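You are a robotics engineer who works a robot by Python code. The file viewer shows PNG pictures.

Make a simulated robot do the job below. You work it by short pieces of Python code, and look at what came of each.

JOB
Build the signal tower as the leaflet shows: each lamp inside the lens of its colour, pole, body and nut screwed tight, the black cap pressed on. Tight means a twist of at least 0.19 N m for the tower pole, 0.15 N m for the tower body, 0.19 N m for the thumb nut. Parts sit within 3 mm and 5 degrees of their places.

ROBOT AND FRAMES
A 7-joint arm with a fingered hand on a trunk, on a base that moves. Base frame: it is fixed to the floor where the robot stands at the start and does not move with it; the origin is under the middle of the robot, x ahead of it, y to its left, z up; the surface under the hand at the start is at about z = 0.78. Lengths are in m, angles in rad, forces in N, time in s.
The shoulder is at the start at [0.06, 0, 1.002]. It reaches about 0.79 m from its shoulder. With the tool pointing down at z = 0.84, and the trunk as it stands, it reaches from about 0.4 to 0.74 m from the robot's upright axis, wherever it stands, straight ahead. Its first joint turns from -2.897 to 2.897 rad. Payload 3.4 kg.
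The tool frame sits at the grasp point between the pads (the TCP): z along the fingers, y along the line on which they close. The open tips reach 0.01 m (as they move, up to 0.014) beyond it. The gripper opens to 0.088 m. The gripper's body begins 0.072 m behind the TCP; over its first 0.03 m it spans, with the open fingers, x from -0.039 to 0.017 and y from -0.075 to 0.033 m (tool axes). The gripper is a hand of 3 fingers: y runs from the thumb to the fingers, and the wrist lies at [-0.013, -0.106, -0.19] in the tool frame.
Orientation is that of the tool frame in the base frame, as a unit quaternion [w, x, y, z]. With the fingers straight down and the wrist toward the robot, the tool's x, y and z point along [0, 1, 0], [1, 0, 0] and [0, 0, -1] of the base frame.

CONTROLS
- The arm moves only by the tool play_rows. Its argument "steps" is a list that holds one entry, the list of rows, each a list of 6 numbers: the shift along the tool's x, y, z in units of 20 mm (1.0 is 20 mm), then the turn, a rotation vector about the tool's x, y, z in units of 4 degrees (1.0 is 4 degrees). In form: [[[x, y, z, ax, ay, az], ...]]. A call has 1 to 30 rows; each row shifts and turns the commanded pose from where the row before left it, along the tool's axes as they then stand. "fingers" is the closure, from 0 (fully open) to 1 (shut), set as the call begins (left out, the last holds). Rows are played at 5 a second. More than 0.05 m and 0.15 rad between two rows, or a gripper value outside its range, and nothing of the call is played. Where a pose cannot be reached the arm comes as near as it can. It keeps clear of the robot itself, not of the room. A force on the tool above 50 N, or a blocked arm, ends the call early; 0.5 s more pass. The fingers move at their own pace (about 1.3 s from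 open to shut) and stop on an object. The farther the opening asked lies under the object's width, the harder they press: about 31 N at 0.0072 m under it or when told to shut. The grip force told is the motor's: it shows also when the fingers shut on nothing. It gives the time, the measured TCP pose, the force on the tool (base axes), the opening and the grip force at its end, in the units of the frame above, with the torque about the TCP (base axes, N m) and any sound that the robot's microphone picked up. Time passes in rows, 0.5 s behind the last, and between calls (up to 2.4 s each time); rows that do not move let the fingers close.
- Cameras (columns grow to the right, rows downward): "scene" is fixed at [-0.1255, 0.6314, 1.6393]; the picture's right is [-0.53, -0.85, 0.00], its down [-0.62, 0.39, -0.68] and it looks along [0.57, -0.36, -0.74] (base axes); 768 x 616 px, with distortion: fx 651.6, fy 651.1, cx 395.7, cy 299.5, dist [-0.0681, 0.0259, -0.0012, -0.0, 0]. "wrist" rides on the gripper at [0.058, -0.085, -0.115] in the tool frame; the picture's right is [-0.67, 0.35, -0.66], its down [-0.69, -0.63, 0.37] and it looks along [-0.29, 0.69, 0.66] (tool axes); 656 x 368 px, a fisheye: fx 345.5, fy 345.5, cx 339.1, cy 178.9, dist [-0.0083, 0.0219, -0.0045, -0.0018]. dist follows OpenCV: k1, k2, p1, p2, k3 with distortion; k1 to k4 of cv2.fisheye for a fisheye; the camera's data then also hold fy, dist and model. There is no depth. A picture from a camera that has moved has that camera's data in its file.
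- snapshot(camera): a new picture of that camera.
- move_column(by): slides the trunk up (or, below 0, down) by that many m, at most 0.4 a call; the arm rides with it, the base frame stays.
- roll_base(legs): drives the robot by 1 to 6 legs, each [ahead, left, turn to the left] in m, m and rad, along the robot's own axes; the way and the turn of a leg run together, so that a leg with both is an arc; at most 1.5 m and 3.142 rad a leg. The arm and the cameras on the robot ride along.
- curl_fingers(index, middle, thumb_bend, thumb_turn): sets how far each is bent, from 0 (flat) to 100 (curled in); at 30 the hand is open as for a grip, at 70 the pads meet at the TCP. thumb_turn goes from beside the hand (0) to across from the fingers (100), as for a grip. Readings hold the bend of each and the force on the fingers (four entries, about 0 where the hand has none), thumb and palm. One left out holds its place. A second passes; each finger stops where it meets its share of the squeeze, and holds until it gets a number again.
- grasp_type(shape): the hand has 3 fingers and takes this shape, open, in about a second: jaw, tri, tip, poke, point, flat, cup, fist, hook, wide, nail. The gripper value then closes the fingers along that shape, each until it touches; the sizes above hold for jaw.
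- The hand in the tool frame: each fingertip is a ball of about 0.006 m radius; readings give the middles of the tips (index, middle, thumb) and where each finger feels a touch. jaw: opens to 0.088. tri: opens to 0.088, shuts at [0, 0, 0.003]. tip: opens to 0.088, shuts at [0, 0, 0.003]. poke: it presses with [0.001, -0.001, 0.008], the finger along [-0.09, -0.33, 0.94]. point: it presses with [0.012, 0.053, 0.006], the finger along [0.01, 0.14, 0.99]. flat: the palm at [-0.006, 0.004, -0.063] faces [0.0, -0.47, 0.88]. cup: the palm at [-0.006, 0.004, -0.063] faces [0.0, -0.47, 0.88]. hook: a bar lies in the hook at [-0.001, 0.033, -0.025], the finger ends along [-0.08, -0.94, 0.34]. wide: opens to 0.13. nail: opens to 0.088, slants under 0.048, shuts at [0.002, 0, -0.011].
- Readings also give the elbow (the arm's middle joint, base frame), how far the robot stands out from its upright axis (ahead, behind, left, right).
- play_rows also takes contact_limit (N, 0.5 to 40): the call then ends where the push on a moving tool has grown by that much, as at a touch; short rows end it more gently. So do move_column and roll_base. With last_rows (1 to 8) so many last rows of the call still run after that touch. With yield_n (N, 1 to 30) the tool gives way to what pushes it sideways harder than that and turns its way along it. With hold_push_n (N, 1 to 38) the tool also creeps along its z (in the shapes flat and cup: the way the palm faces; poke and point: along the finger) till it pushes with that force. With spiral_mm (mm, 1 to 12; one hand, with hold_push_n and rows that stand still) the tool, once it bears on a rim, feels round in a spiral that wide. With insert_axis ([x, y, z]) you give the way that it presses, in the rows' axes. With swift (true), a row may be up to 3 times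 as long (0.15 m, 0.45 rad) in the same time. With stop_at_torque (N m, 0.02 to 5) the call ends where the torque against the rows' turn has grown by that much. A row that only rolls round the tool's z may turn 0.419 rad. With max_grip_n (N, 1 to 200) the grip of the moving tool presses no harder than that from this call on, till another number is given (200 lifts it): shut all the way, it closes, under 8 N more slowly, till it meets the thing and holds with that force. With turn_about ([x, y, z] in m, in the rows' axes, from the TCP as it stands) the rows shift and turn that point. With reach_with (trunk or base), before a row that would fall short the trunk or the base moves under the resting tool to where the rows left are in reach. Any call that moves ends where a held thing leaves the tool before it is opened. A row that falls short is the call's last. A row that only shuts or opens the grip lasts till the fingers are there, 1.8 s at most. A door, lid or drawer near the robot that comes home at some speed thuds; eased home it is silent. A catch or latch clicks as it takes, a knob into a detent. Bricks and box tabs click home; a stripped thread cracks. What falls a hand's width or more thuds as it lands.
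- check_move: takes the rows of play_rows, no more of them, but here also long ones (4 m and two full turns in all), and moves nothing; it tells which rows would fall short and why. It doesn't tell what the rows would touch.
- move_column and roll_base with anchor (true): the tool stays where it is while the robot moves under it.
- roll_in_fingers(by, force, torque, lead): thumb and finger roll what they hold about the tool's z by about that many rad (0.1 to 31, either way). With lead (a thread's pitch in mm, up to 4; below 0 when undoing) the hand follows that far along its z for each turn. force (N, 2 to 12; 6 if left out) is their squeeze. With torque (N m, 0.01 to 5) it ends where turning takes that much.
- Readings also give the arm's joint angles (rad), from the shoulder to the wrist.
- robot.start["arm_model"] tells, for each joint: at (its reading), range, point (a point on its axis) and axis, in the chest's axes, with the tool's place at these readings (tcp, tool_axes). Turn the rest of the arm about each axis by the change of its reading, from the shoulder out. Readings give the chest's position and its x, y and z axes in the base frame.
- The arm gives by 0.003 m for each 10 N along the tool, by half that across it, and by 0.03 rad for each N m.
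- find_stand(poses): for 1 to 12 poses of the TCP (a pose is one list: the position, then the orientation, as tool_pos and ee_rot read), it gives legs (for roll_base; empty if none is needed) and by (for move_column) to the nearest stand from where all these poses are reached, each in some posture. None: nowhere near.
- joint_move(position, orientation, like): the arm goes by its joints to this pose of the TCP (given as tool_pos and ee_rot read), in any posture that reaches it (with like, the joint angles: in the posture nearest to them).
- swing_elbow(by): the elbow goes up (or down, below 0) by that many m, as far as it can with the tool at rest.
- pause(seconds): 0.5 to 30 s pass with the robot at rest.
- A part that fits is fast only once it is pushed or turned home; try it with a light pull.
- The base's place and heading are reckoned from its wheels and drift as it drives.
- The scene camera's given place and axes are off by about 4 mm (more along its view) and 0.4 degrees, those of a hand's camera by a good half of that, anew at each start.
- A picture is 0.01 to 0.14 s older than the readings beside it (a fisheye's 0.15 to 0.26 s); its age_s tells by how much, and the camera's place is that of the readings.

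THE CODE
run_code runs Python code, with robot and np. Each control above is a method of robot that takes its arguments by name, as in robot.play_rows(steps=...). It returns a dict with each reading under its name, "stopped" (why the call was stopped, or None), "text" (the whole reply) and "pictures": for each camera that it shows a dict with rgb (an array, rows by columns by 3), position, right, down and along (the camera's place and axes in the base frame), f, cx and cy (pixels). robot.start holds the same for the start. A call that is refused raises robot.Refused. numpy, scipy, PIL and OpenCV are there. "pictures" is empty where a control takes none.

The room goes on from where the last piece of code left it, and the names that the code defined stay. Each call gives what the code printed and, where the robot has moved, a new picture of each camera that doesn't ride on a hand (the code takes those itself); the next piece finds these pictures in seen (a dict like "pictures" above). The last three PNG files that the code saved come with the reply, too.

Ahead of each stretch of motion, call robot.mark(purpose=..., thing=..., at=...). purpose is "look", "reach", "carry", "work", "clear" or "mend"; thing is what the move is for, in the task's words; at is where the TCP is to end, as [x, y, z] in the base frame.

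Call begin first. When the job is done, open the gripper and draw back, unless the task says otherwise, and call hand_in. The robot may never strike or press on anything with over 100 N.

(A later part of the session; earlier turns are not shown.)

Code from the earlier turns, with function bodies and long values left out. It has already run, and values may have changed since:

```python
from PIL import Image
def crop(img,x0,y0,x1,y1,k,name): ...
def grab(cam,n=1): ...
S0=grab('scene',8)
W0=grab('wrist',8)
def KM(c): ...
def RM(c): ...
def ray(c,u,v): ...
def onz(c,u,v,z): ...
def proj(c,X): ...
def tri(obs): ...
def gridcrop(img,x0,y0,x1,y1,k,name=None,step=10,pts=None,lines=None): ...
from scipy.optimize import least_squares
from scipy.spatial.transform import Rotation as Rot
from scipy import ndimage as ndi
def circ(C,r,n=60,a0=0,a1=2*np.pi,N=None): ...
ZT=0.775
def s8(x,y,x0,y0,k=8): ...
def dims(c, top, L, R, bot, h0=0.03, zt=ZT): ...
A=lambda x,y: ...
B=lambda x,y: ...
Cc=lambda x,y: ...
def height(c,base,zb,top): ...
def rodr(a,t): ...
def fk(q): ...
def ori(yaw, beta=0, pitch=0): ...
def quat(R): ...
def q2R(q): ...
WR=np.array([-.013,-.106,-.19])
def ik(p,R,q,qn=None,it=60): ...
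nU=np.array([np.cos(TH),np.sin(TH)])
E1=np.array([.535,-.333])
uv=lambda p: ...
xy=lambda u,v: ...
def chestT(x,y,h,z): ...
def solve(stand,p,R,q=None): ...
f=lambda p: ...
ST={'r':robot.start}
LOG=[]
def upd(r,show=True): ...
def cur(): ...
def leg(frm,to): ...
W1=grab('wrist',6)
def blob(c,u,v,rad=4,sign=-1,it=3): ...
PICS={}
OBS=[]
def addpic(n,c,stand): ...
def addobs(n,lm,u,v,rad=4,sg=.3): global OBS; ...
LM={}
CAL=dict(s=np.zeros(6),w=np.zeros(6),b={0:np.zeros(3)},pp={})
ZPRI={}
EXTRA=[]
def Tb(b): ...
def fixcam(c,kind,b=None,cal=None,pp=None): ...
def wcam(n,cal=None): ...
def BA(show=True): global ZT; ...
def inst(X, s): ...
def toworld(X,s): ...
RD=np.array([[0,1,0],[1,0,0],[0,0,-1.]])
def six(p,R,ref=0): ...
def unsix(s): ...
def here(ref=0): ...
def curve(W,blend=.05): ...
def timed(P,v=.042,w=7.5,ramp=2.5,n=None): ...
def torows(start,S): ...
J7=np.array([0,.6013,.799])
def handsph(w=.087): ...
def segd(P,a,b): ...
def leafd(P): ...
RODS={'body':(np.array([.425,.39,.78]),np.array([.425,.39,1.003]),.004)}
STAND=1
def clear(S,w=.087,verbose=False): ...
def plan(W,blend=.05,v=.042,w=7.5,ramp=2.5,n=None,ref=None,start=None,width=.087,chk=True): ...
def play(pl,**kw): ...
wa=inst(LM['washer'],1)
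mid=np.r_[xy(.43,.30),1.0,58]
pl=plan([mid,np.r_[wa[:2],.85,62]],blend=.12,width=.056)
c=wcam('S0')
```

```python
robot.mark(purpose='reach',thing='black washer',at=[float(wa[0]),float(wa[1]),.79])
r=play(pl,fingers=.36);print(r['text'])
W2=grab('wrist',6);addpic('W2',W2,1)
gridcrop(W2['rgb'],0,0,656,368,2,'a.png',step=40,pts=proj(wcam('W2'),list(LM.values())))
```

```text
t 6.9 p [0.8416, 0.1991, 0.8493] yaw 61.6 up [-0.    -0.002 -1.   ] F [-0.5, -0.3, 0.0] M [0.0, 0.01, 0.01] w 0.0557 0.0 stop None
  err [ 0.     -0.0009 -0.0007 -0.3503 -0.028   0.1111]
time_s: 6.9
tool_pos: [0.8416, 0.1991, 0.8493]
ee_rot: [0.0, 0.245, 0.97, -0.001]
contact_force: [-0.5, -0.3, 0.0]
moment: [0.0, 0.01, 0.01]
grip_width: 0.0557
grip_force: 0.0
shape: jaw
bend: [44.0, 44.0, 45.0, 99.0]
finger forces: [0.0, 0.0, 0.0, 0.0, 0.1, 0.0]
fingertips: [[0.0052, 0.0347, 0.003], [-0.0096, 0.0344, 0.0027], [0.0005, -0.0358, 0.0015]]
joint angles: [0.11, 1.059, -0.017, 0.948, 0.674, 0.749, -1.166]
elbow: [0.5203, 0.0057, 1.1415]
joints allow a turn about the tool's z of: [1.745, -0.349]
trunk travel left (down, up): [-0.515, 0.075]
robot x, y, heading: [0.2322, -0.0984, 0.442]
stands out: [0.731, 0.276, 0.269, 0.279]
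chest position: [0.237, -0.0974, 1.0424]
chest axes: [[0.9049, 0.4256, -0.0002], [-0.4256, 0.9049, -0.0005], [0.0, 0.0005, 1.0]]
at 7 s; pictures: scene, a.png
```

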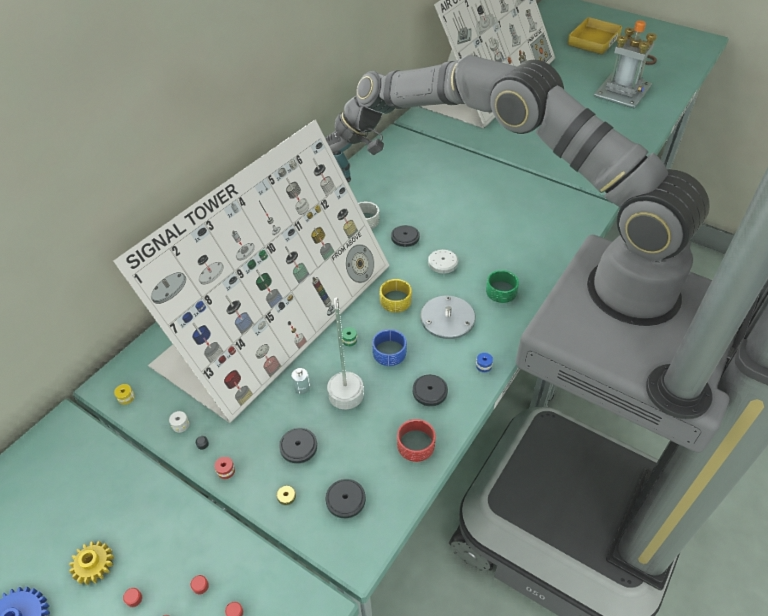

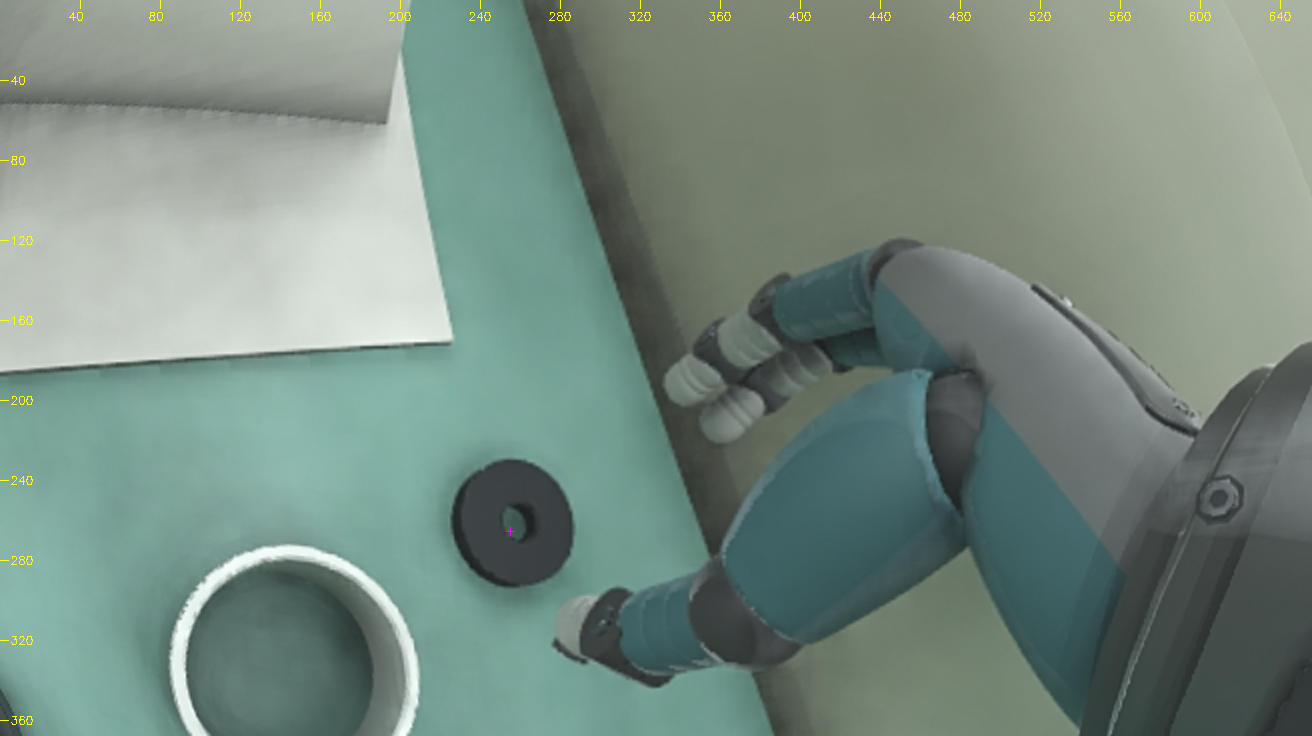

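```python
def edgepts(img,P,Nn,k,sig=.7,pol=None,near=None):
    t=np.arange(-k,k+.01,.2);T=np.c_[-Nn[:,1],Nn[:,0]];acc=0
    for o in(-1,0,1):
        X=P[:,None,:]+t[None,:,None]*Nn[:,None,:]+o*.7*T[:,None,:]
        acc=acc+np.stack([ndi.map_coordinates(img[...,ch],[X[...,1],X[...,0]],order=1,mode='nearest') for ch in range(3)],-1)
    g=ndi.gaussian_filter1d(acc/3,sig/.2,axis=1,order=1,mode='nearest')/.2
    G=np.linalg.norm(g,axis=2) if pol is None else np.maximum(g@(np.array(pol,float)/np.linalg.norm(pol)),0)
    i=np.clip((G*np.exp(-.5*(t/(k*1.1))**2)).argmax(1),1,len(t)-2);j=np.arange(len(P))
    for _ in range(3):
        i=np.clip(i+np.where(G[j,i+1]>G[j,i],1,np.where(G[j,i-1]>G[j,i],-1,0)),1,len(t)-2)
    a,b,c=G[j,i-1],G[j,i],G[j,i+1];d=np.clip(.5*(a-c)/np.minimum(a-2*b+c,-1e-9),-1,1)
    return P+(t[i]+d*.2)[:,None]*Nn,b*((i>1)&(i<len(t)-2))
def arc3(c,C,N,r,dz,side,n=40):
    N=N/np.linalg.norm(N);O=C+N*dz;d=c['position']-O;e1=d-(d@N)*N;D=np.linalg.norm(e1);e1/=D;e2=np.cross(N,e1)
    t=np.degrees(np.arccos(min(r/D,1)))
    a0,a1={'all':(0,360*(1-1/n)),'near':(-t+6,t-6),'far':(t+6,354-t)}[side] if isinstance(side,str) else side
    a=np.radians(np.linspace(a0,a1,n));return O+r*(np.cos(a)[:,None]*e1+np.sin(a)[:,None]*e2),-np.sin(a)[:,None]*e1+np.cos(a)[:,None]*e2
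def fitm(cams,model,par,free,ks=(5,3,2,1.5),mask=None,pri=None,name='a.png',gmin=4,show=True):
    # model(par)-> list of (C,N,r,dz,side[,pol]) arcs or ('line',A,B,r,sign) rod edges
    if isinstance(cams,dict):cams=[cams]
    par=dict(par);imgs=[c['rgb'].astype(float) for c in cams];masks=mask if isinstance(mask,list) else [mask]*len(cams);p0=dict(par)
    def geo(p,c):
        Ps=[];Ns=[];pol=[]
        for a in model(p):
            if isinstance(a[0],str):
                _,A_,B_,r,sg=a[:5];X=np.linspace(A_,B_,30);ax=(B_-A_)/np.linalg.norm(B_-A_);n=np.cross(ax,c['position']-A_);n/=np.linalg.norm(n);X=X+sg*r*n;T=np.tile(-sg*ax,(30,1))
            else:X,T=arc3(c,np.array(a[0],float),np.array(a[1],float),*a[2:5])
            P=proj(c,X);t=proj(c,X+T*1e-4)-P;t/=np.linalg.norm(t,axis=1)[:,None];Ps.append(P);Ns.append(np.c_[-t[:,1],t[:,0]]);pol.append(a[5] if len(a)>5 else None)
        return Ps,Ns,pol
    for k in ks:
        E=[]
        for c,im,mk in zip(cams,imgs,masks):
            Ps,Ns,pol=geo(par,c);eg=[edgepts(im,P,Nn,k,pol=pl_) for P,Nn,pl_ in zip(Ps,Ns,pol)]
            e=np.vstack([a for a,b in eg]);g=np.concatenate([b for a,b in eg]);P=np.vstack(Ps)
            ok=(g>gmin)&(P[:,0]>2)&(P[:,1]>2)&(P[:,0]<im.shape[1]-3)&(P[:,1]<im.shape[0]-3)
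            if mk is not None:ok&=~mk(P)
            E.append((e,ok,np.vstack(Ns)))
        def f(x):
            p=dict(par);p.update(zip(free,x));r=[]
            for c,(e,ok,Nn) in zip(cams,E):r.append((((np.vstack(geo(p,c)[0])-e)*Nn).sum(1))[ok]/.3)
            if pri:r.append([(p[a]-p0[a])/b for a,b in pri.items()])
            return np.concatenate(r)
        s=least_squares(f,[par[a] for a in free],x_scale=.001,loss='cauchy',f_scale=max(1,k/2));par.update(zip(free,s.x))
    if show:
        sd=np.sqrt(np.diag(np.linalg.pinv(s.jac.T@s.jac)))
        print({a:(round(par[a],4),round(b,4)) for a,b in zip(free,map(float,sd))}.__repr__().replace('np.float64',''),'med res px %.2f'%(np.median(np.abs(s.fun))*.3),'n',len(s.fun))
    if name:
        ims=[]
        for c,(e,ok,Nn) in zip(cams,E):
            P=np.vstack(geo(par,c)[0]);Hh,Ww=c['rgb'].shape[:2];lo=np.maximum(P.min(0)-14,0).astype(int);hi=np.minimum(P.max(0)+14,[Ww,Hh]).astype(int);kk=max(2,min(14,int(700/max(hi-lo))))
            ims.append(gridcrop(c['rgb'],lo[0],lo[1],hi[0],hi[1],kk,None,step=20,lines=[P[ok]]))
        h=max(i.shape[0] for i in ims);Image.fromarray(np.hstack([np.pad(i,((0,h-i.shape[0]),(0,4),(0,0))) for i in ims])).save(name)
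    return par
UP=np.array([0,0,1.])
def CN(p): return np.array([p['x'],p['y'],p['z']]),np.array([p.get('nx',0),p.get('ny',0),1.])
def mcyl(p):
    C,N=CN(p);m=[(C,N,p['r'],0,'far'),(C,N,p['r'],-p['h'],'near')]
    if p.get('rh'):m.append((C,N,p['rh'],0,p.get('hs','all')))
    return m
def P3(X,**k): return dict(x=X[0],y=X[1],z=X[2],**k)
def XY(p): return np.array([p['x'],p['y'],p['z']])
c=wcam('W2');X=onz(c,259,261.5,.782)
p=fitm(c,mcyl,P3(X,r=.0185,h=.006,rh=.0055,hs='near'),['x','y','r','h','rh'])
addobs('W2','washer',*proj(c,XY(p))[0],0,.3)
pw=p
for n in('W0','W1'):
    c=wcam(n);p=fitm(c,mcyl,P3(LM['washer'],r=pw['r'],h=pw['h']),['x','y','r'],name=None,ks=(2,1.5,1.5));addobs(n,'washer',*proj(c,XY(p))[0],0,.3)
def mlens(p):
    C,N=CN(p);return [(C,N,p['r'],0,'far'),(C,N,p['ri'],0,'all'),(C,N,p['ri'],-p['h'],'far')]
for n in('W2','W1','W0'):
    c=wcam(n);X=onz(c,*dict(W2=(147,334),W1=(222,209),W0=(230.6,64))[n],ZT+.0275)
    p=fitm(c,mlens,P3(X,r=.028,ri=.025,h=.0275),['x','y','r','ri','h'],name='b.png' if n=='W2' else None,ks=(4,2,1.5) if n=='W2' else (1.2,1));addobs(n,'wlens',*proj(c,XY(p))[0],0,.4)
ZPRI['wlens']=(.0275,.001)
BA();print(LM['washer'],LM['wlens'])
```

```text
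{'x': ((0.8455), 0.0001), 'y': ((0.2028), 0.0), 'r': ((0.0195), 0.0), 'h': ((0.0069), 0.0003), 'rh': ((0.0056), 0.0001)} med res px 0.10 n 120
{'x': ((0.8423), 0.0001), 'y': ((0.1987), 0.0001), 'r': ((0.0188), 0.0001)} med res px 0.04 n 80
{'x': ((0.8428), 0.0001), 'y': ((0.1998), 0.0001), 'r': ((0.0187), 0.0001)} med res px 0.08 n 80
{'x': ((0.781), 0.0), 'y': ((0.1498), 0.0001), 'r': ((0.0288), 0.0001), 'ri': ((0.0256), 0.0), 'h': ((0.0272), 0.0003)} med res px 0.16 n 78
{'x': ((0.7797), 0.0001), 'y': ((0.1483), 0.0001), 'r': ((0.0285), 0.0001), 'ri': ((0.0248), 0.0001), 'h': ((0.0264), 0.0004)} med res px 0.11 n 119
{'x': ((0.7788), 0.0002), 'y': ((0.1471), 0.0001), 'r': ((0.029), 0.0002), 'ri': ((0.0244), 0.0001), 'h': ((0.0259), 0.0003)} med res px 0.13 n 114
cost 9.0 n 40 ZT 0.7795 +- 0.0039
s [-0.001  -0.0048 -0.0019  0.0026 -0.0069  0.001 ] 
w [-0.0023 -0.0006 -0.0002  0.0014 -0.0014  0.0013] [0.0022 0.0019 0.0029 0.0026 0.0029 0.0031] 
b {0: array([0., 0., 0.]), 1: array([ 0.0007, -0.0014, -0.0016])}
[0.8412 0.2018 0.7861] [0.778  0.15   0.8069]
at 7 s; pictures: a.png, b.png
```

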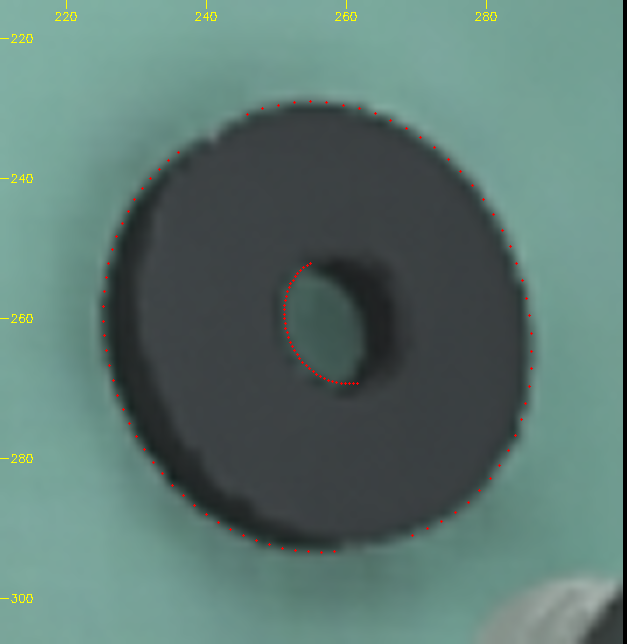

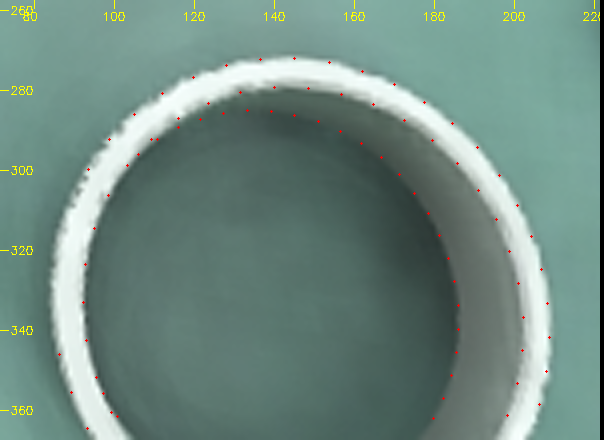

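```python
def tipsW(r=None):
    r=r or ST['r'];return np.array(r['tool_pos'])+np.array(r['fingertips'])@q2R(r['ee_rot']).T
def sphere_px(c,X,r,n=40):
    d=X-c['position'];return proj(c,circ(X,r,n,N=d))
ims=[]
for cc in (W2,fixcam(W2,'w')):
    ims.append(gridcrop(W2['rgb'],265,160,395,345,6,None,step=20,pts=proj(cc,tipsW()),lines=[sphere_px(cc,X,.006) for X in tipsW()]))
Image.fromarray(np.hstack(ims)).save('a.png')
c=fixcam(W2,'w')
for z in(.784,.786,.788,.79):
    p=fitm(c,mcyl,P3(onz(c,259,261.5,z),r=.019,h=.0065,rh=.0055,hs='near'),['x','y','r','h','rh'],name=None)
for n in('W1','W0'):
    p=fitm(wcam(n),mcyl,P3(LM['washer'],r=.0187,h=.0065),['x','y','r'],name=None,ks=(2,1.5,1.5))
```

```text
{'x': ((0.8418), 0.0001), 'y': ((0.2046), 0.0), 'r': ((0.0194), 0.0), 'h': ((0.0069), 0.0003), 'rh': ((0.0056), 0.0001)} med res px 0.10 n 120
{'x': ((0.8407), 0.0001), 'y': ((0.204), 0.0), 'r': ((0.0192), 0.0), 'h': ((0.0068), 0.0003), 'rh': ((0.0055), 0.0001)} med res px 0.10 n 120
{'x': ((0.8397), 0.0001), 'y': ((0.2034), 0.0), 'r': ((0.0189), 0.0), 'h': ((0.0067), 0.0003), 'rh': ((0.0055), 0.0001)} med res px 0.10 n 120
{'x': ((0.8387), 0.0001), 'y': ((0.2028), 0.0), 'r': ((0.0187), 0.0), 'h': ((0.0066), 0.0003), 'rh': ((0.0054), 0.0001)} med res px 0.10 n 120
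{'x': ((0.841), 0.0001), 'y': ((0.2016), 0.0001), 'r': ((0.0187), 0.0001)} med res px 0.08 n 80
{'x': ((0.8411), 0.0001), 'y': ((0.2014), 0.0001), 'r': ((0.0189), 0.0001)} med res px 0.07 n 80
at 7 s; pictures: a.png
```

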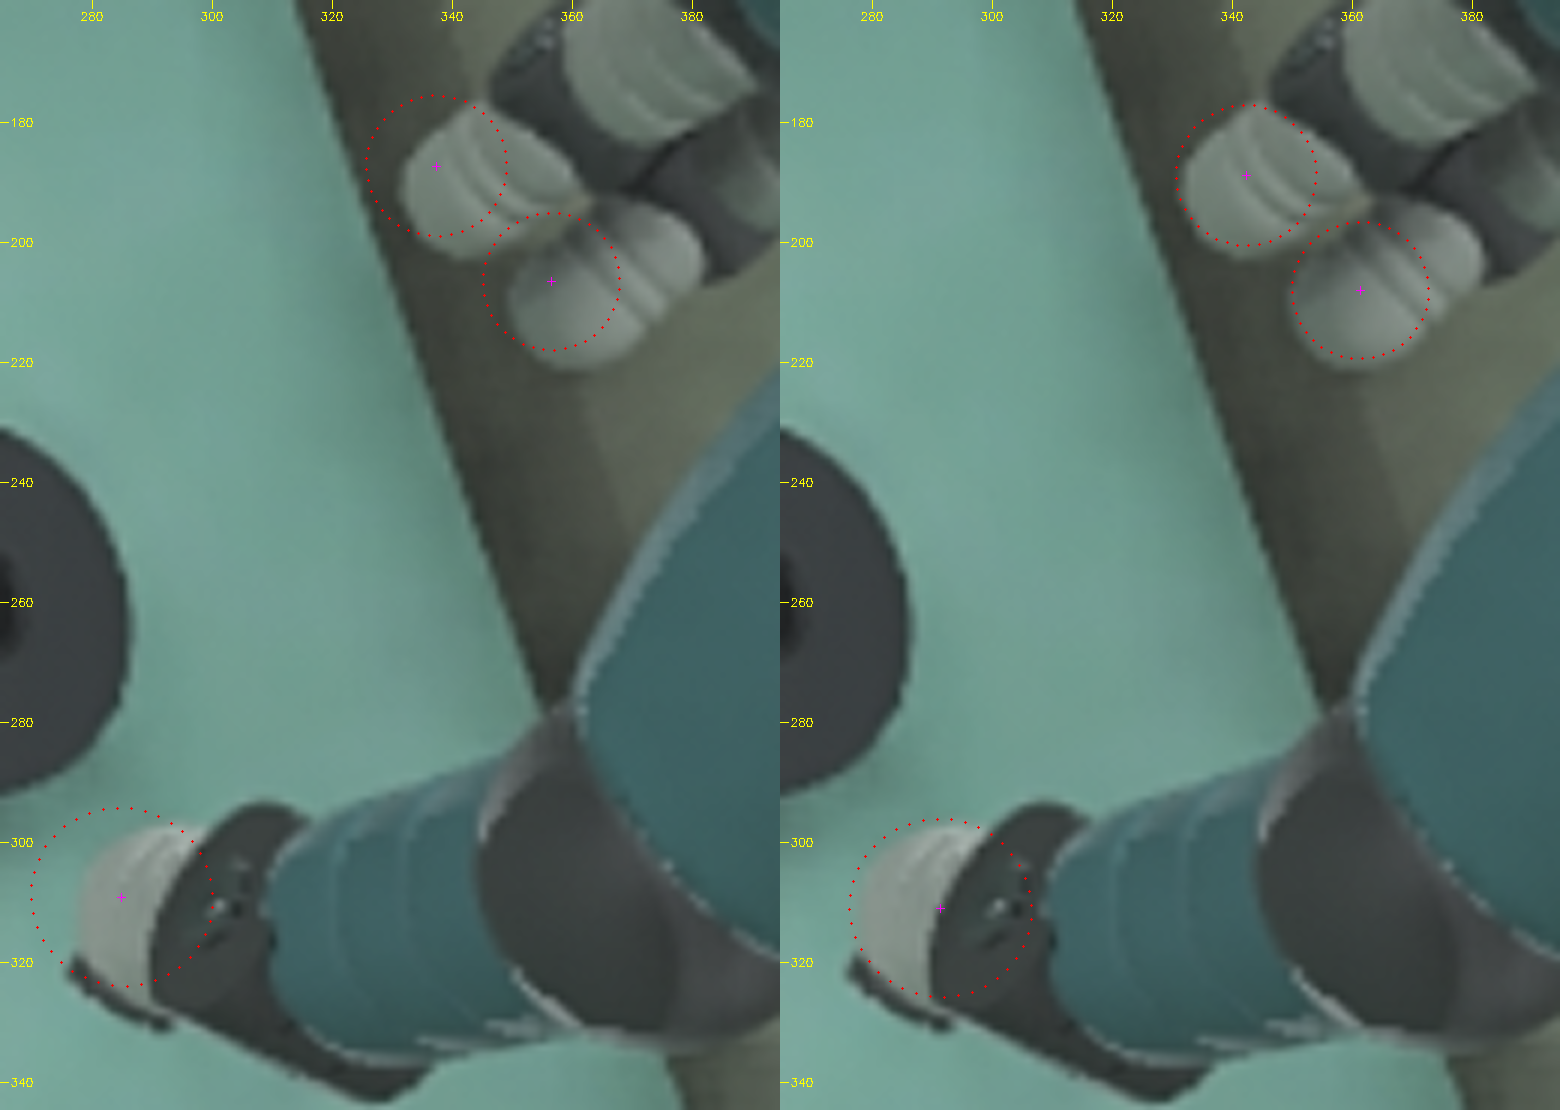

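```python
TIPOBS=[]
def addtips(n,px,r=None):
    X=tipsW(r);c=PICS[n][0]
    TIPOBS.append((c,X,np.array(px,float)))
addtips('W2',[(342.7,190.3),(361,209.5),(292.5,311.5)])
EXTRA[:]=[lambda zt,cal,L:np.concatenate([((proj(fixcam(c,'w',cal=cal),X)-px)/1.0).ravel() for c,X,px in TIPOBS])]
BA()
c=fixcam(W2,'w');p=fitm(c,mcyl,P3(onz(c,259,261.5,.7875),r=.019,h=.0065,rh=.0055,hs='near'),['x','y','r','h','rh'],name=None)
def gpose(X,yaw,beta=0,pitch=0,off=(-.0015,0,0)):
    return np.r_[np.array(X)-ori(yaw,beta,pitch)@np.array(off),yaw,beta,pitch]
g=gpose([p['x'],p['y'],.799],62,0,-1.2);print(g)
play(plan([g],v=.025,width=.056))
g2=g.copy();g2[2]=.785
r=play(plan([g2],n=7,chk=False),contact_limit=2.5);print(r['text'])
W3=grab('wrist',6);gridcrop(W3['rgb'],220,130,440,350,5,'a.png',step=20)
```

```text
cost 9.4 n 40 ZT 0.7810 +- 0.0025
s [-0.0011 -0.0049 -0.0017  0.0028 -0.0069  0.0012] 
w [-0.0025 -0.0015 -0.0015  0.0007 -0.0009  0.0009] [0.0005 0.0006 0.0013 0.0022 0.0021 0.0029] 
b {0: array([0., 0., 0.]), 1: array([ 0.0008, -0.0011, -0.0014])}
{'x': ((0.8394), 0.0001), 'y': ((0.204), 0.0), 'r': ((0.0191), 0.0), 'h': ((0.0068), 0.0003), 'rh': ((0.0055), 0.0001)} med res px 0.10 n 120
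[ 0.8381  0.2047  0.799  62.      0.     -1.2   ]
clear {'leaf': (0.044, 4, 10), 'wall': (0.044, 0, 5), 'body': (0.348, 4, 24)} ikerr 0.0000 q [ 0.12  1.15  0.02  0.97  0.74  0.65 -1.28]
5 rows; every row is in reach
fingertips at the last pose, as now bent (base frame): [[0.85, 0.238, 0.797], [0.862, 0.231, 0.797], [0.822, 0.174, 0.796]]
t 8.5 p [0.8383, 0.2054, 0.7989] yaw 62.2 up [-0.     0.016 -1.   ] F [-0.1, 0.3, 0.3] M [-0.01, 0.02, -0.01] w 0.0557 0.2 stop None
  err [ 0.0002  0.0007 -0.0001  0.2332 -0.0025  0.2553]
t 10.3 p [0.8384, 0.2053, 0.7894] yaw 62.3 up [-0.002  0.025 -1.   ] F [-0.5, 0.0, 1.2] M [-0.07, 0.05, 0.03] w 0.0557 0.0 stop stopped in row 7: the force on the tool changed by as much as was asked; the commanded pose now lies on the row's line, as far along as the tool got
  err [ 0.0003  0.0006  0.0044  0.3459 -0.1164 -0.2447]
time_s: 10.3
tool_pos: [0.8384, 0.2053, 0.7894]
ee_rot: [0.004, 0.239, 0.971, 0.012]
contact_force: [-0.5, 0.0, 1.2]
moment: [-0.07, 0.05, 0.03]
grip_width: 0.0557
grip_force: 0.0
shape: jaw
bend: [44.0, 44.0, 45.0, 99.0]
finger forces: [0.0, 0.0, 0.0, 0.0, 1.5, 0.0]
fingertips: [[0.0052, 0.0347, 0.003], [-0.0096, 0.0344, 0.0027], [0.0005, -0.0358, 0.0015]]
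touch: [-, -, [0.003, -0.0393, 0.0094]]
joint angles: [0.141, 1.171, 0.059, 0.956, 0.71, 0.634, -1.281]
elbow: [0.5319, 0.0053, 1.1152]
joints allow a turn about the tool's z of: [1.745, -0.349]
trunk travel left (down, up): [-0.515, 0.075]
robot x, y, heading: [0.2322, -0.0984, 0.442]
stands out: [0.729, 0.276, 0.269, 0.279]
chest position: [0.2369, -0.0975, 1.0424]
chest axes: [[0.9049, 0.4256, 0.0], [-0.4256, 0.9049, -0.0004], [-0.0002, 0.0004, 1.0]]
stopped in row 7: the force on the tool changed by as much as was asked; the commanded pose now lies on the row's line, as far along as the tool got
at 10 s; pictures: scene, a.png
```

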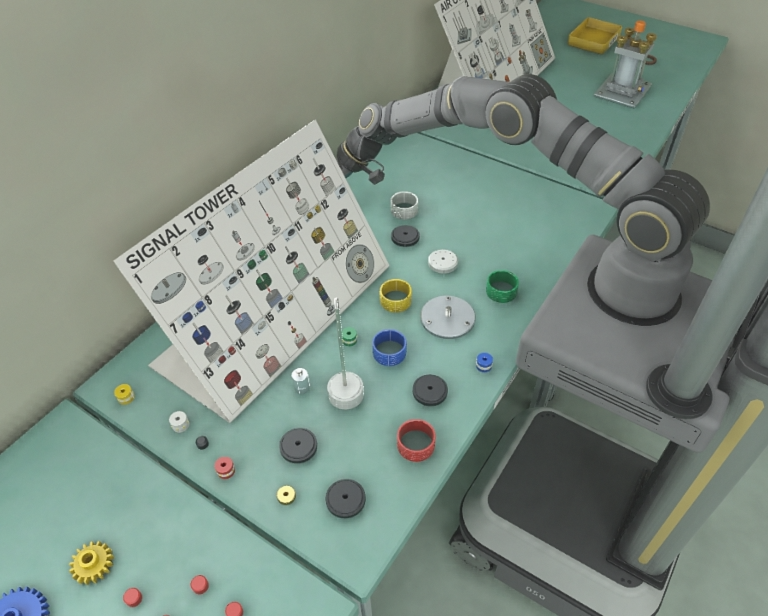

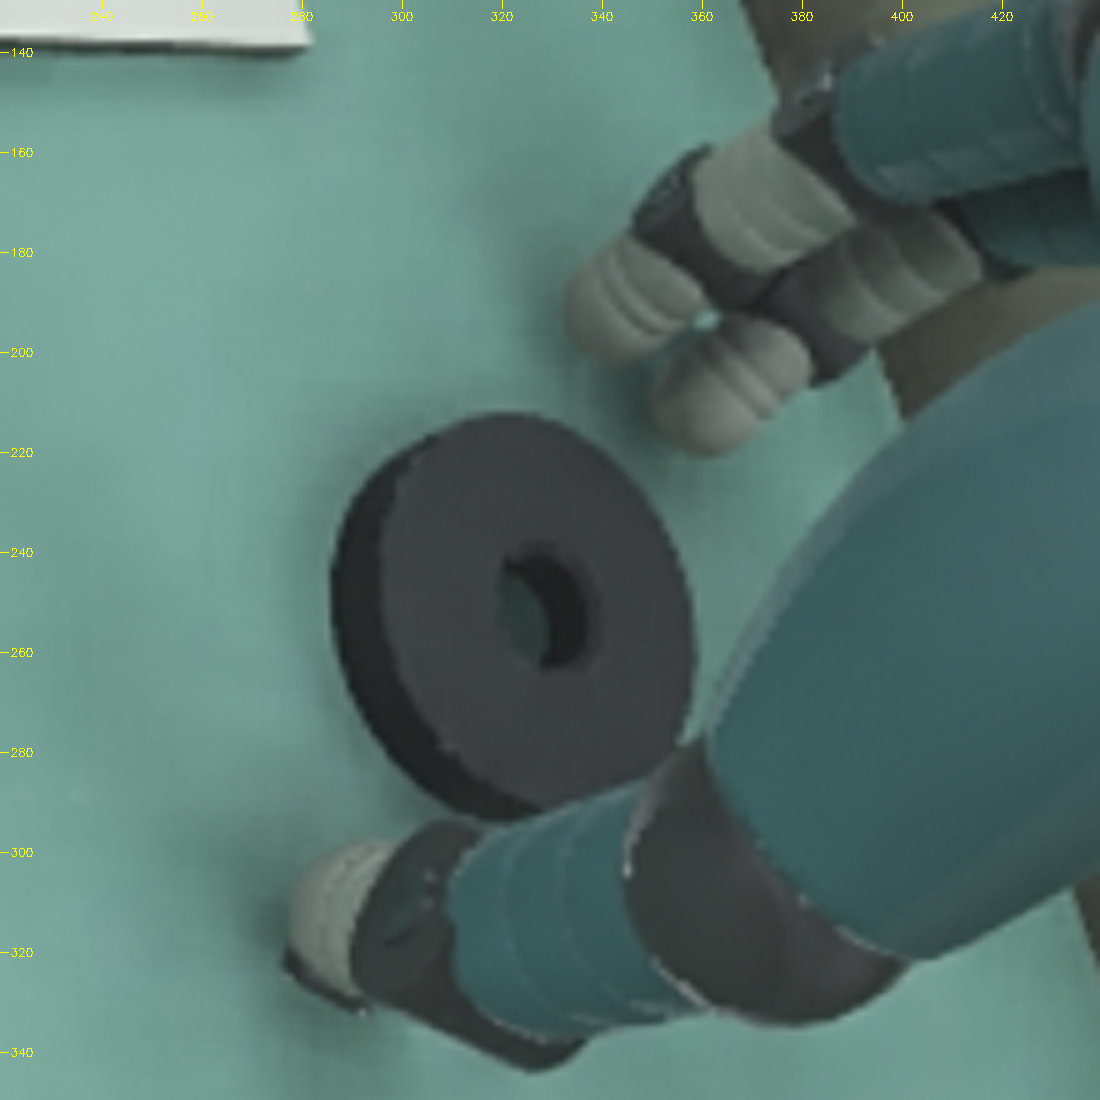

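```python
S1=grab('scene',2)
a=gridcrop(S0['rgb'],320,110,460,270,5,None,step=20);b=gridcrop(S1['rgb'],320,110,460,270,5,None,step=20)
Image.fromarray(np.hstack([a,b])).save('a.png')
gridcrop(W3['rgb'],0,0,656,368,2,'b.png',step=40,pts=proj(fixcam(W3,'w'),[inst(LM['wlens'],1)]))
print(LOG[-2]['text'])
```

```text
time_s: 8.5
tool_pos: [0.8383, 0.2054, 0.7989]
ee_rot: [0.002, 0.24, 0.971, 0.008]
contact_force: [-0.1, 0.3, 0.3]
moment: [-0.01, 0.02, -0.01]
grip_width: 0.0557
grip_force: 0.2
shape: jaw
bend: [44.0, 44.0, 45.0, 99.0]
finger forces: [0.0, 0.0, 0.0, 0.1, 0.0, 0.0]
fingertips: [[0.0052, 0.0347, 0.003], [-0.0096, 0.0344, 0.0027], [0.0005, -0.0358, 0.0015]]
joint angles: [0.131, 1.155, 0.044, 0.953, 0.703, 0.651, -1.258]
elbow: [0.5301, 0.0079, 1.1154]
joints allow a turn about the tool's z of: [1.745, -0.349]
trunk travel left (down, up): [-0.515, 0.075]
robot x, y, heading: [0.2322, -0.0984, 0.442]
stands out: [0.73, 0.276, 0.269, 0.279]
chest position: [0.237, -0.0974, 1.0424]
chest axes: [[0.9049, 0.4256, -0.0002], [-0.4256, 0.9049, -0.0005], [0.0, 0.0005, 1.0]]
at 10 s; pictures: a.png, b.png
```

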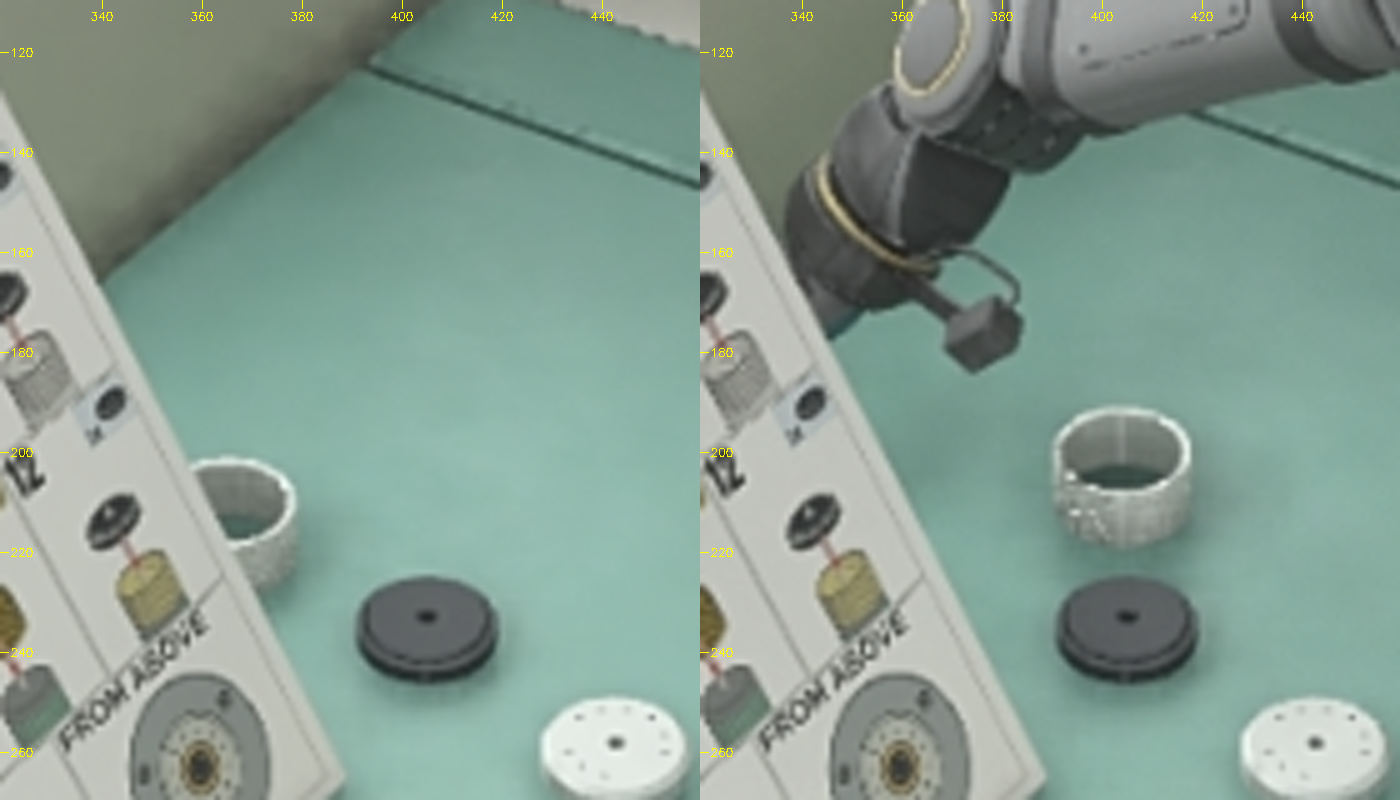

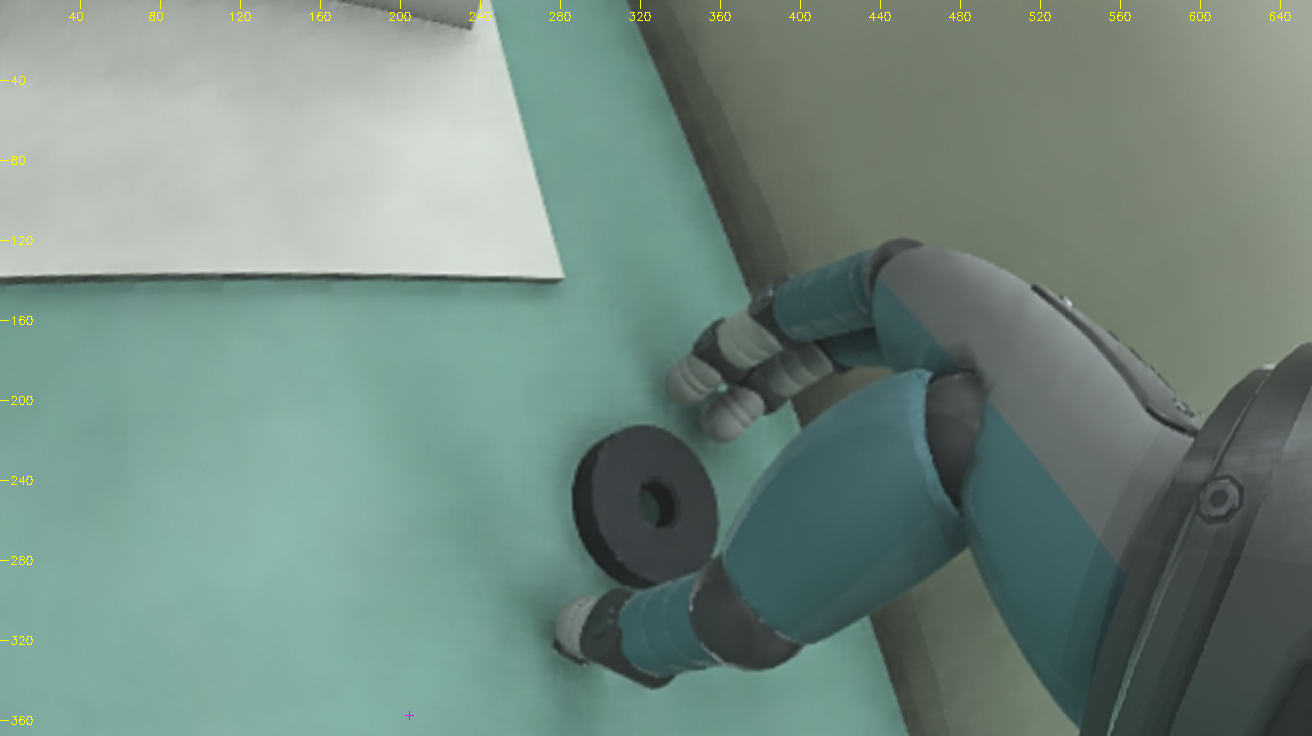

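```python
addpic('W3',W3,1)
c=fixcam(W3,'w')
thumbmask=lambda P:(P[:,1]>282-(P[:,0]-340)*.45-3)&(P[:,0]>303)|(P[:,0]>356)&(P[:,1]>268)
p=fitm(c,mcyl,P3(onz(c,328,251,.7868),r=.019,h=.0068,rh=.0055,hs='near'),['x','y','z','h'],name=None,mask=thumbmask)
pc,Rc=cur();print('in tool',Rc.T@(XY(p)-pc))
print('lens now',onz(wcam('S0'),404,199.5,ZT+.0275),LM['wlens'])
g=gpose([p['x'],p['y'],.7892],62,0,0);print(g-here())
S,rows=plan([g],n=1,chk=False)
r=play((S,rows+[[0]*6]*3),fingers=1,max_grip_n=12);print(r['text'])
```

```text
{'x': ((0.8378), 0.0003), 'y': ((0.2014), 0.0002), 'z': ((0.7885), 0.0003), 'h': ((0.0066), 0.0002)} med res px 0.17 n 101
in tool [-0.0013 -0.0038  0.0008]
lens now [0.7626 0.0675 0.8085] [0.7769 0.1505 0.8084]
[-0.0019 -0.0032 -0.0002 -0.3459  0.1164  1.4447]
t 11.6 p [0.8366, 0.2015, 0.7901] yaw 62.0 up [-0.    -0.002 -1.   ] F [0.7, 0.2, 1.8] M [0.03, -0.03, 0.01] w 0.0339 12.2 stop None
  err [ 0.0001 -0.0006  0.0009 -0.0169 -0.0277  0.1112]
time_s: 11.6
tool_pos: [0.8366, 0.2015, 0.7901]
ee_rot: [0.0, 0.242, 0.97, -0.001]
contact_force: [0.7, 0.2, 1.8]
mean force: [0.27, 0.2, 1.41]
moment: [0.03, -0.03, 0.01]
grip_width: 0.0339
grip_force: 12.2
shape: jaw
bend: [56.0, 56.0, 53.0, 100.0]
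finger forces: [0.7, 2.2, 0.1, 0.0, 1.9, 0.0]
fingertips: [[0.005, 0.0207, 0.0028], [-0.0094, 0.021, 0.003], [0.0005, -0.0242, 0.0019]]
touch: [[0.0039, 0.0161, 0.0048], [-0.0074, 0.0177, 0.0071], [-0.0003, -0.0199, 0.0022]]
joint angles: [0.126, 1.166, 0.033, 0.955, 0.693, 0.648, -1.244]
elbow: [0.5298, 0.0082, 1.1148]
joints allow a turn about the tool's z of: [1.745, -0.349]
trunk travel left (down, up): [-0.515, 0.075]
robot x, y, heading: [0.2322, -0.0984, 0.442]
stands out: [0.721, 0.276, 0.269, 0.279]
chest position: [0.2369, -0.0974, 1.0424]
chest axes: [[0.9049, 0.4256, -0.0001], [-0.4256, 0.9049, -0.0005], [-0.0001, 0.0005, 1.0]]
at 12 s; pictures: scene
```

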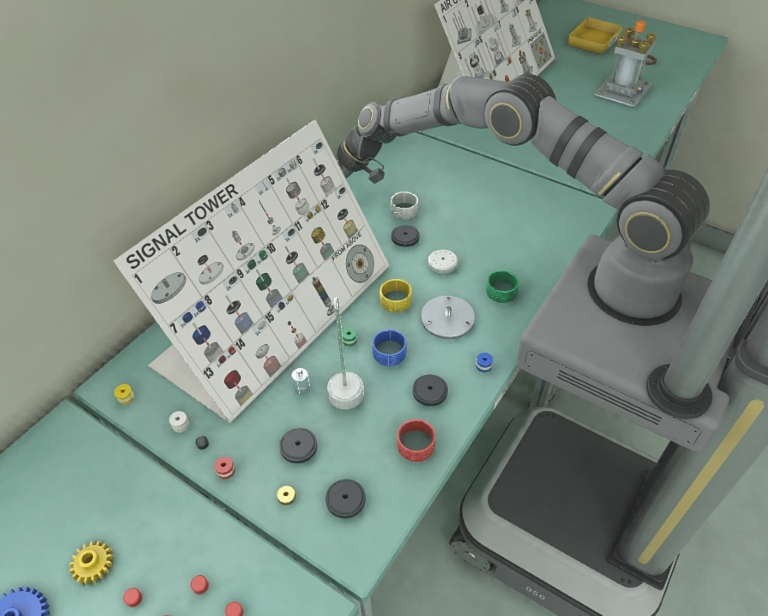

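```python
W4=grab('wrist',4)
robot.mark(purpose='carry',thing='black washer',at=[.475,.157,.795])
h=here(60);a=h.copy();a[2]=.88
pl=plan([a,np.r_[xy(.26,.18),.875,20]],blend=.07,width=.036)
r=play(pl)
W5=grab('wrist',6);addpic('W5',W5,1)
Image.fromarray(np.hstack([gridcrop(W['rgb'],250,160,400,340,5,None,step=20) for W in(W4,W5)])).save('a.png')
gridcrop(W5['rgb'],0,0,656,368,2,'b.png',step=40,pts=proj(wcam('W5'),list(LM.values())))
```

```text
clear {'leaf': (0.045, 0, 10), 'wall': (0.051, 0, 4), 'body': (0.349, 0, 24)} ikerr 0.0000 q [ 0.57  0.22  0.01  2.25  1.33  0.28 -1.7 ]
12 rows; every row is in reach
fingertips at the last pose, as now bent (base frame): [[0.712, -0.048, 0.872], [0.718, -0.061, 0.872], [0.67, -0.068, 0.873]]
t 14.6 p [0.6937, -0.0603, 0.8739] yaw 20.0 up [ 0.004 -0.005 -1.   ] F [-0.4, 0.5, 0.0] M [0.0, -0.01, -0.01] w 0.032 11.7 stop None
  err [-0.0009 -0.0003 -0.0011 -0.0492  0.2157  0.2911]
at 15 s; pictures: scene, a.png, b.png
```

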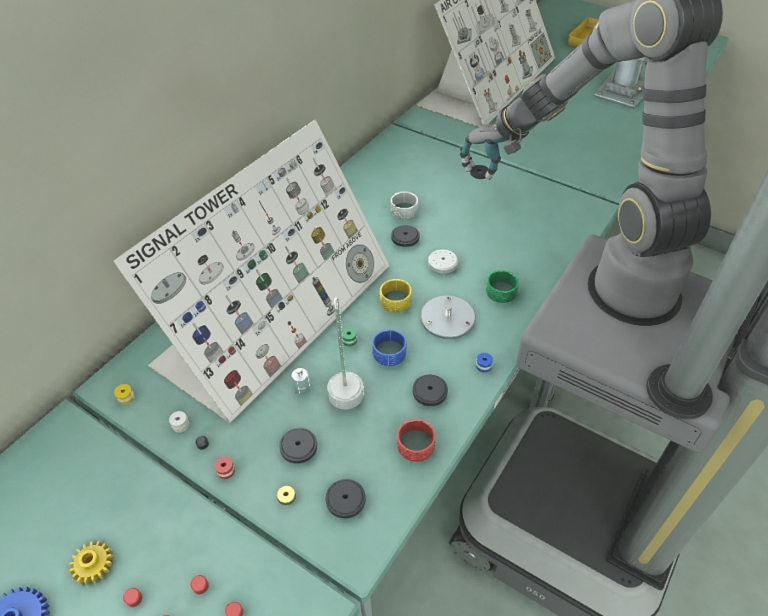

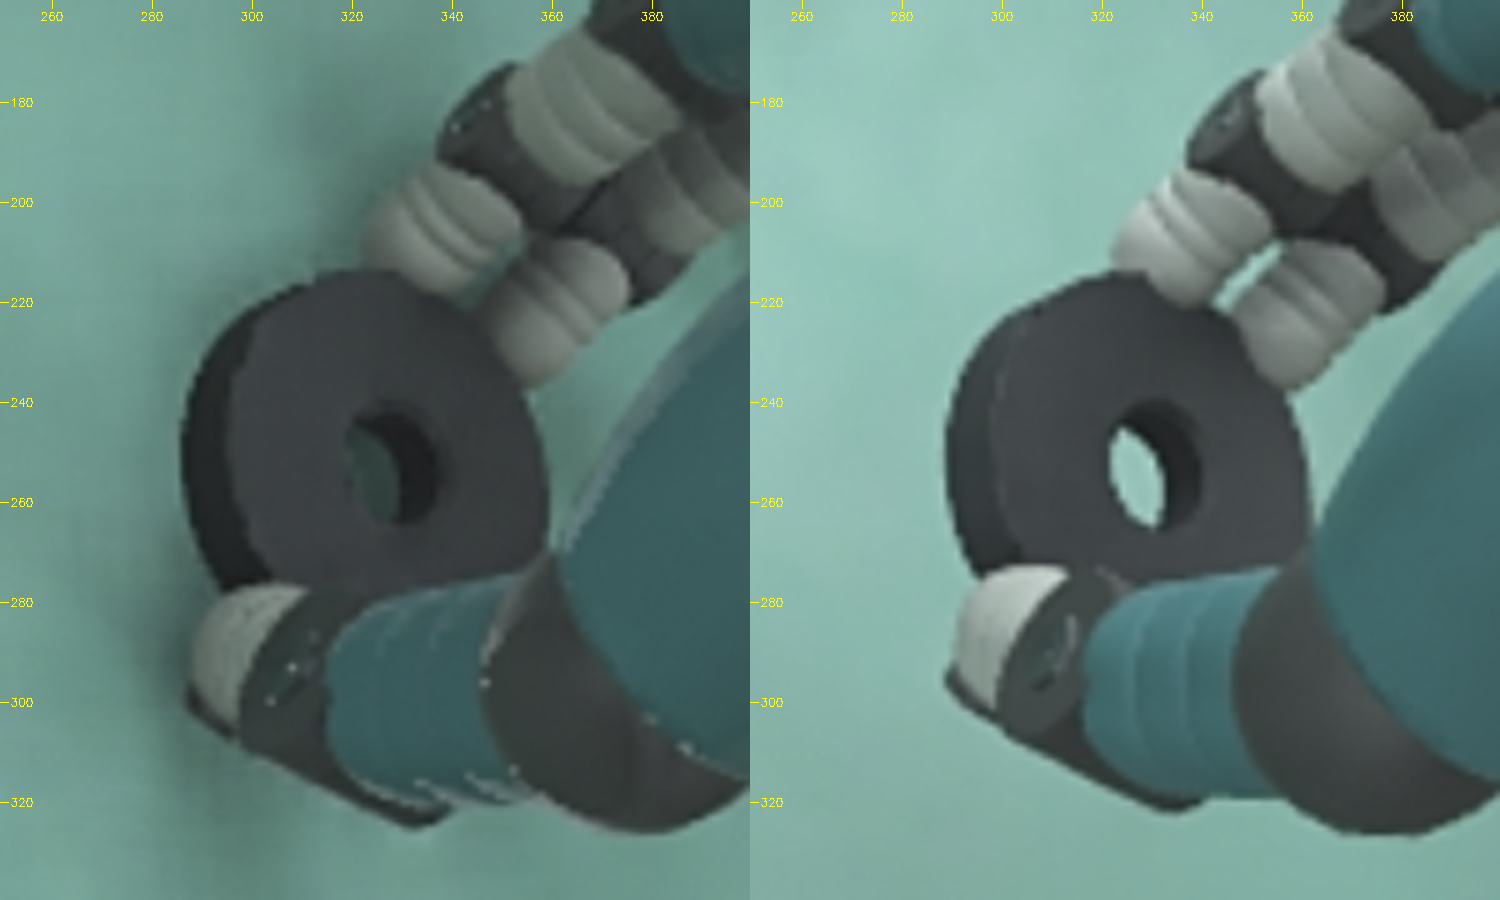

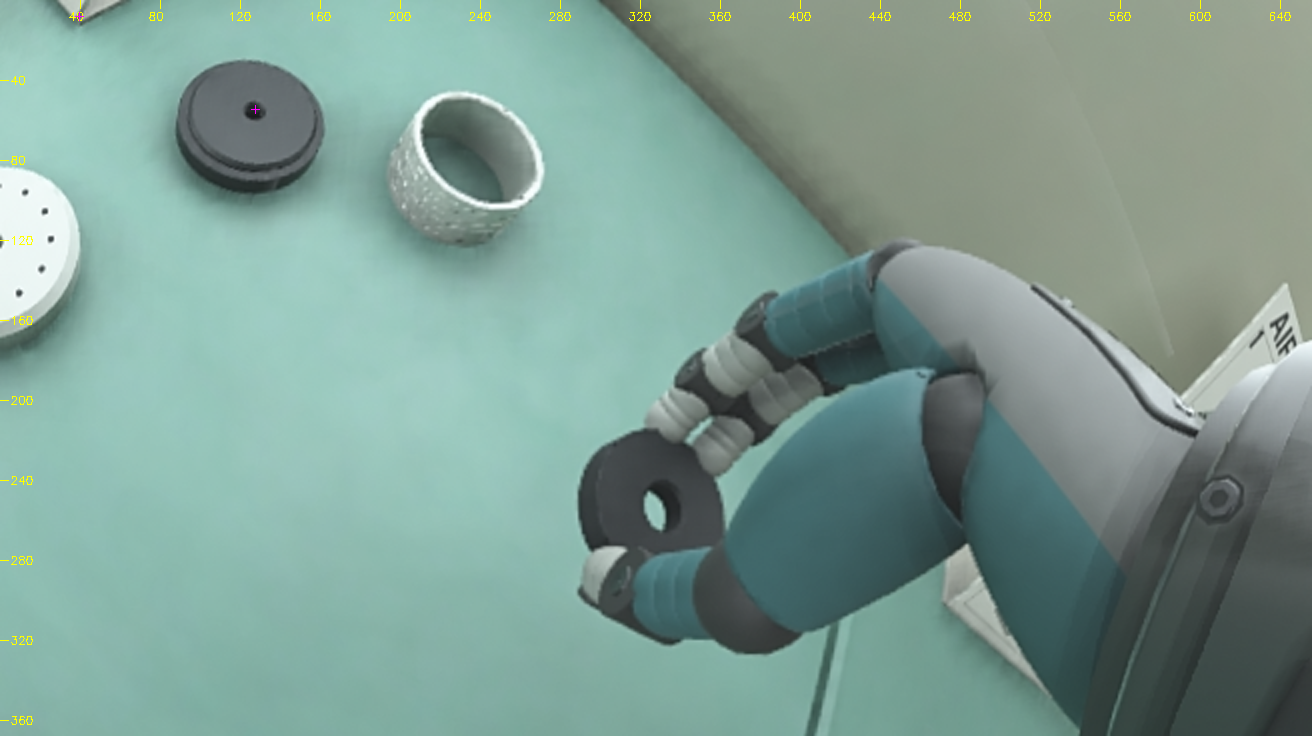

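```python
print(ST['r']['text'])
def toolcam(c,r=None):
    # the wrist camera in the tool frame
    o=dict(c);o.update(position=CAMT[0],right=CAMT[1][0],down=CAMT[1][1],along=CAMT[1][2]);return fixcam(o,'w')
pc,Rc=np.array(robot.start['tool_pos']),RD
CAMT=((W0['position']-pc)@Rc,RM(W0)@Rc);print(CAMT)
pc,Rc=cur();print((W5['position']-pc)@Rc,RM(W5)@Rc)
def fingermask(c,r=None,m=1.25):
    r=r or ST['r'];T=tipsW(r);R=q2R(r['ee_rot']);p0=np.array(r['tool_pos'])
    segs=[]
    for X,B_,rad in((T[0],T[0]+R@[0,.008,-.02],.0068),(T[1],T[1]+R@[0,.008,-.02],.0068),(T[2],p0+R@[0,-.04,-.03],.0085),(p0+R@[0,-.04,-.03],p0+R@[0,-.035,-.07],.0145)):
        for t in np.linspace(0,1,8):
            Y=X+(B_-X)*t;segs.append((proj(c,Y)[0],m*rad/np.linalg.norm(Y-c['position'])*345.5))
    return lambda P:np.any([np.linalg.norm(P-a,axis=1)<b for a,b in segs],0)
def mwash(p):
    C,N=CN(p);return [(C,N,p['r'],0,'far'),(C,N,p['r'],-p['h'],'near'),(C,N,p['r'],0,(-60,60)),(C,N,p['rh'],0,'near'),(C,N,p['rb'],-p['h'],(130,230))]
for W,rr,nm in((W4,LOG[-2],'a.png'),(W5,LOG[-1],'b.png')):
    c=fixcam(W,'w');pc,Rc=np.array(rr['tool_pos']),q2R(rr['ee_rot'])
    p=fitm(c,mwash,P3(onz(c,329,252,pc[2]-.001),r=.019,h=.0068,rh=.0055,rb=.0055,nx=0,ny=0),['x','y','z','nx','ny','rh','rb'],name=nm,mask=fingermask(c,rr),gmin=2)
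    print('in tool',Rc.T@(XY(p)-pc),Rc.T@CN(p)[1])
```

```text
time_s: 14.6
tool_pos: [0.6937, -0.0603, 0.8739]
ee_rot: [-0.003, 0.574, 0.819, -0.001]
contact_force: [-0.4, 0.5, 0.0]
moment: [0.0, -0.01, -0.01]
grip_width: 0.032
grip_force: 11.7
shape: jaw
bend: [57.0, 56.0, 55.0, 100.0]
finger forces: [7.1, 4.1, 0.1, 0.1, 11.0, 0.0]
fingertips: [[0.0046, 0.0198, 0.0033], [-0.0098, 0.0223, 0.003], [0.0008, -0.0235, 0.0018]]
touch: [[0.0042, 0.0171, 0.0028], [-0.0089, 0.0174, 0.003], [-0.0011, -0.0189, 0.0021]]
joint angles: [0.719, 0.23, 0.164, 2.25, 1.243, 0.258, -1.634]
elbow: [0.379, -0.0865, 1.2879]
joints allow a turn about the tool's z of: [6.283, -3.316]
trunk travel left (down, up): [-0.515, 0.075]
robot x, y, heading: [0.2322, -0.0984, 0.442]
stands out: [0.481, 0.276, 0.269, 0.279]
chest position: [0.2365, -0.0979, 1.0424]
chest axes: [[0.9049, 0.4256, 0.0004], [-0.4256, 0.9049, -0.0002], [-0.0005, 0.0, 1.0]]
(array([ 0.0568, -0.0848, -0.1147]), array([[-0.6689,  0.3476, -0.6572],
       [-0.6862, -0.6283,  0.3663],
       [-0.2856,  0.696 ,  0.6588]]))
[ 0.0575 -0.0859 -0.1158] [[-0.6705  0.3489 -0.6549]
 [-0.6849 -0.6302  0.3655]
 [-0.2852  0.6936  0.6615]]
{'x': ((0.8384), 0.0004), 'y': ((0.1982), 0.0003), 'z': ((0.7877), 0.0006), 'nx': ((0.0047), 0.0069), 'ny': ((0.0109), 0.0088), 'rh': ((0.0061), 0.0001), 'rb': ((0.0057), 0.0001)} med res px 0.17 n 105
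in tool [-0.0031 -0.0021  0.0024] [ 0.0004  0.0099 -1.    ]
{'x': ((0.6922), 0.0005), 'y': ((-0.0648), 0.0001), 'z': ((0.874), 0.0007), 'nx': ((0.0226), 0.0091), 'ny': ((0.0144), 0.0081), 'rh': ((0.0061), 0.0001), 'rb': ((0.006), 0.0001)} med res px 0.11 n 89
in tool [-0.0037 -0.003  -0.0001] [ 0.0096  0.0211 -1.0001]
at 15 s; pictures: a.png, b.png
```

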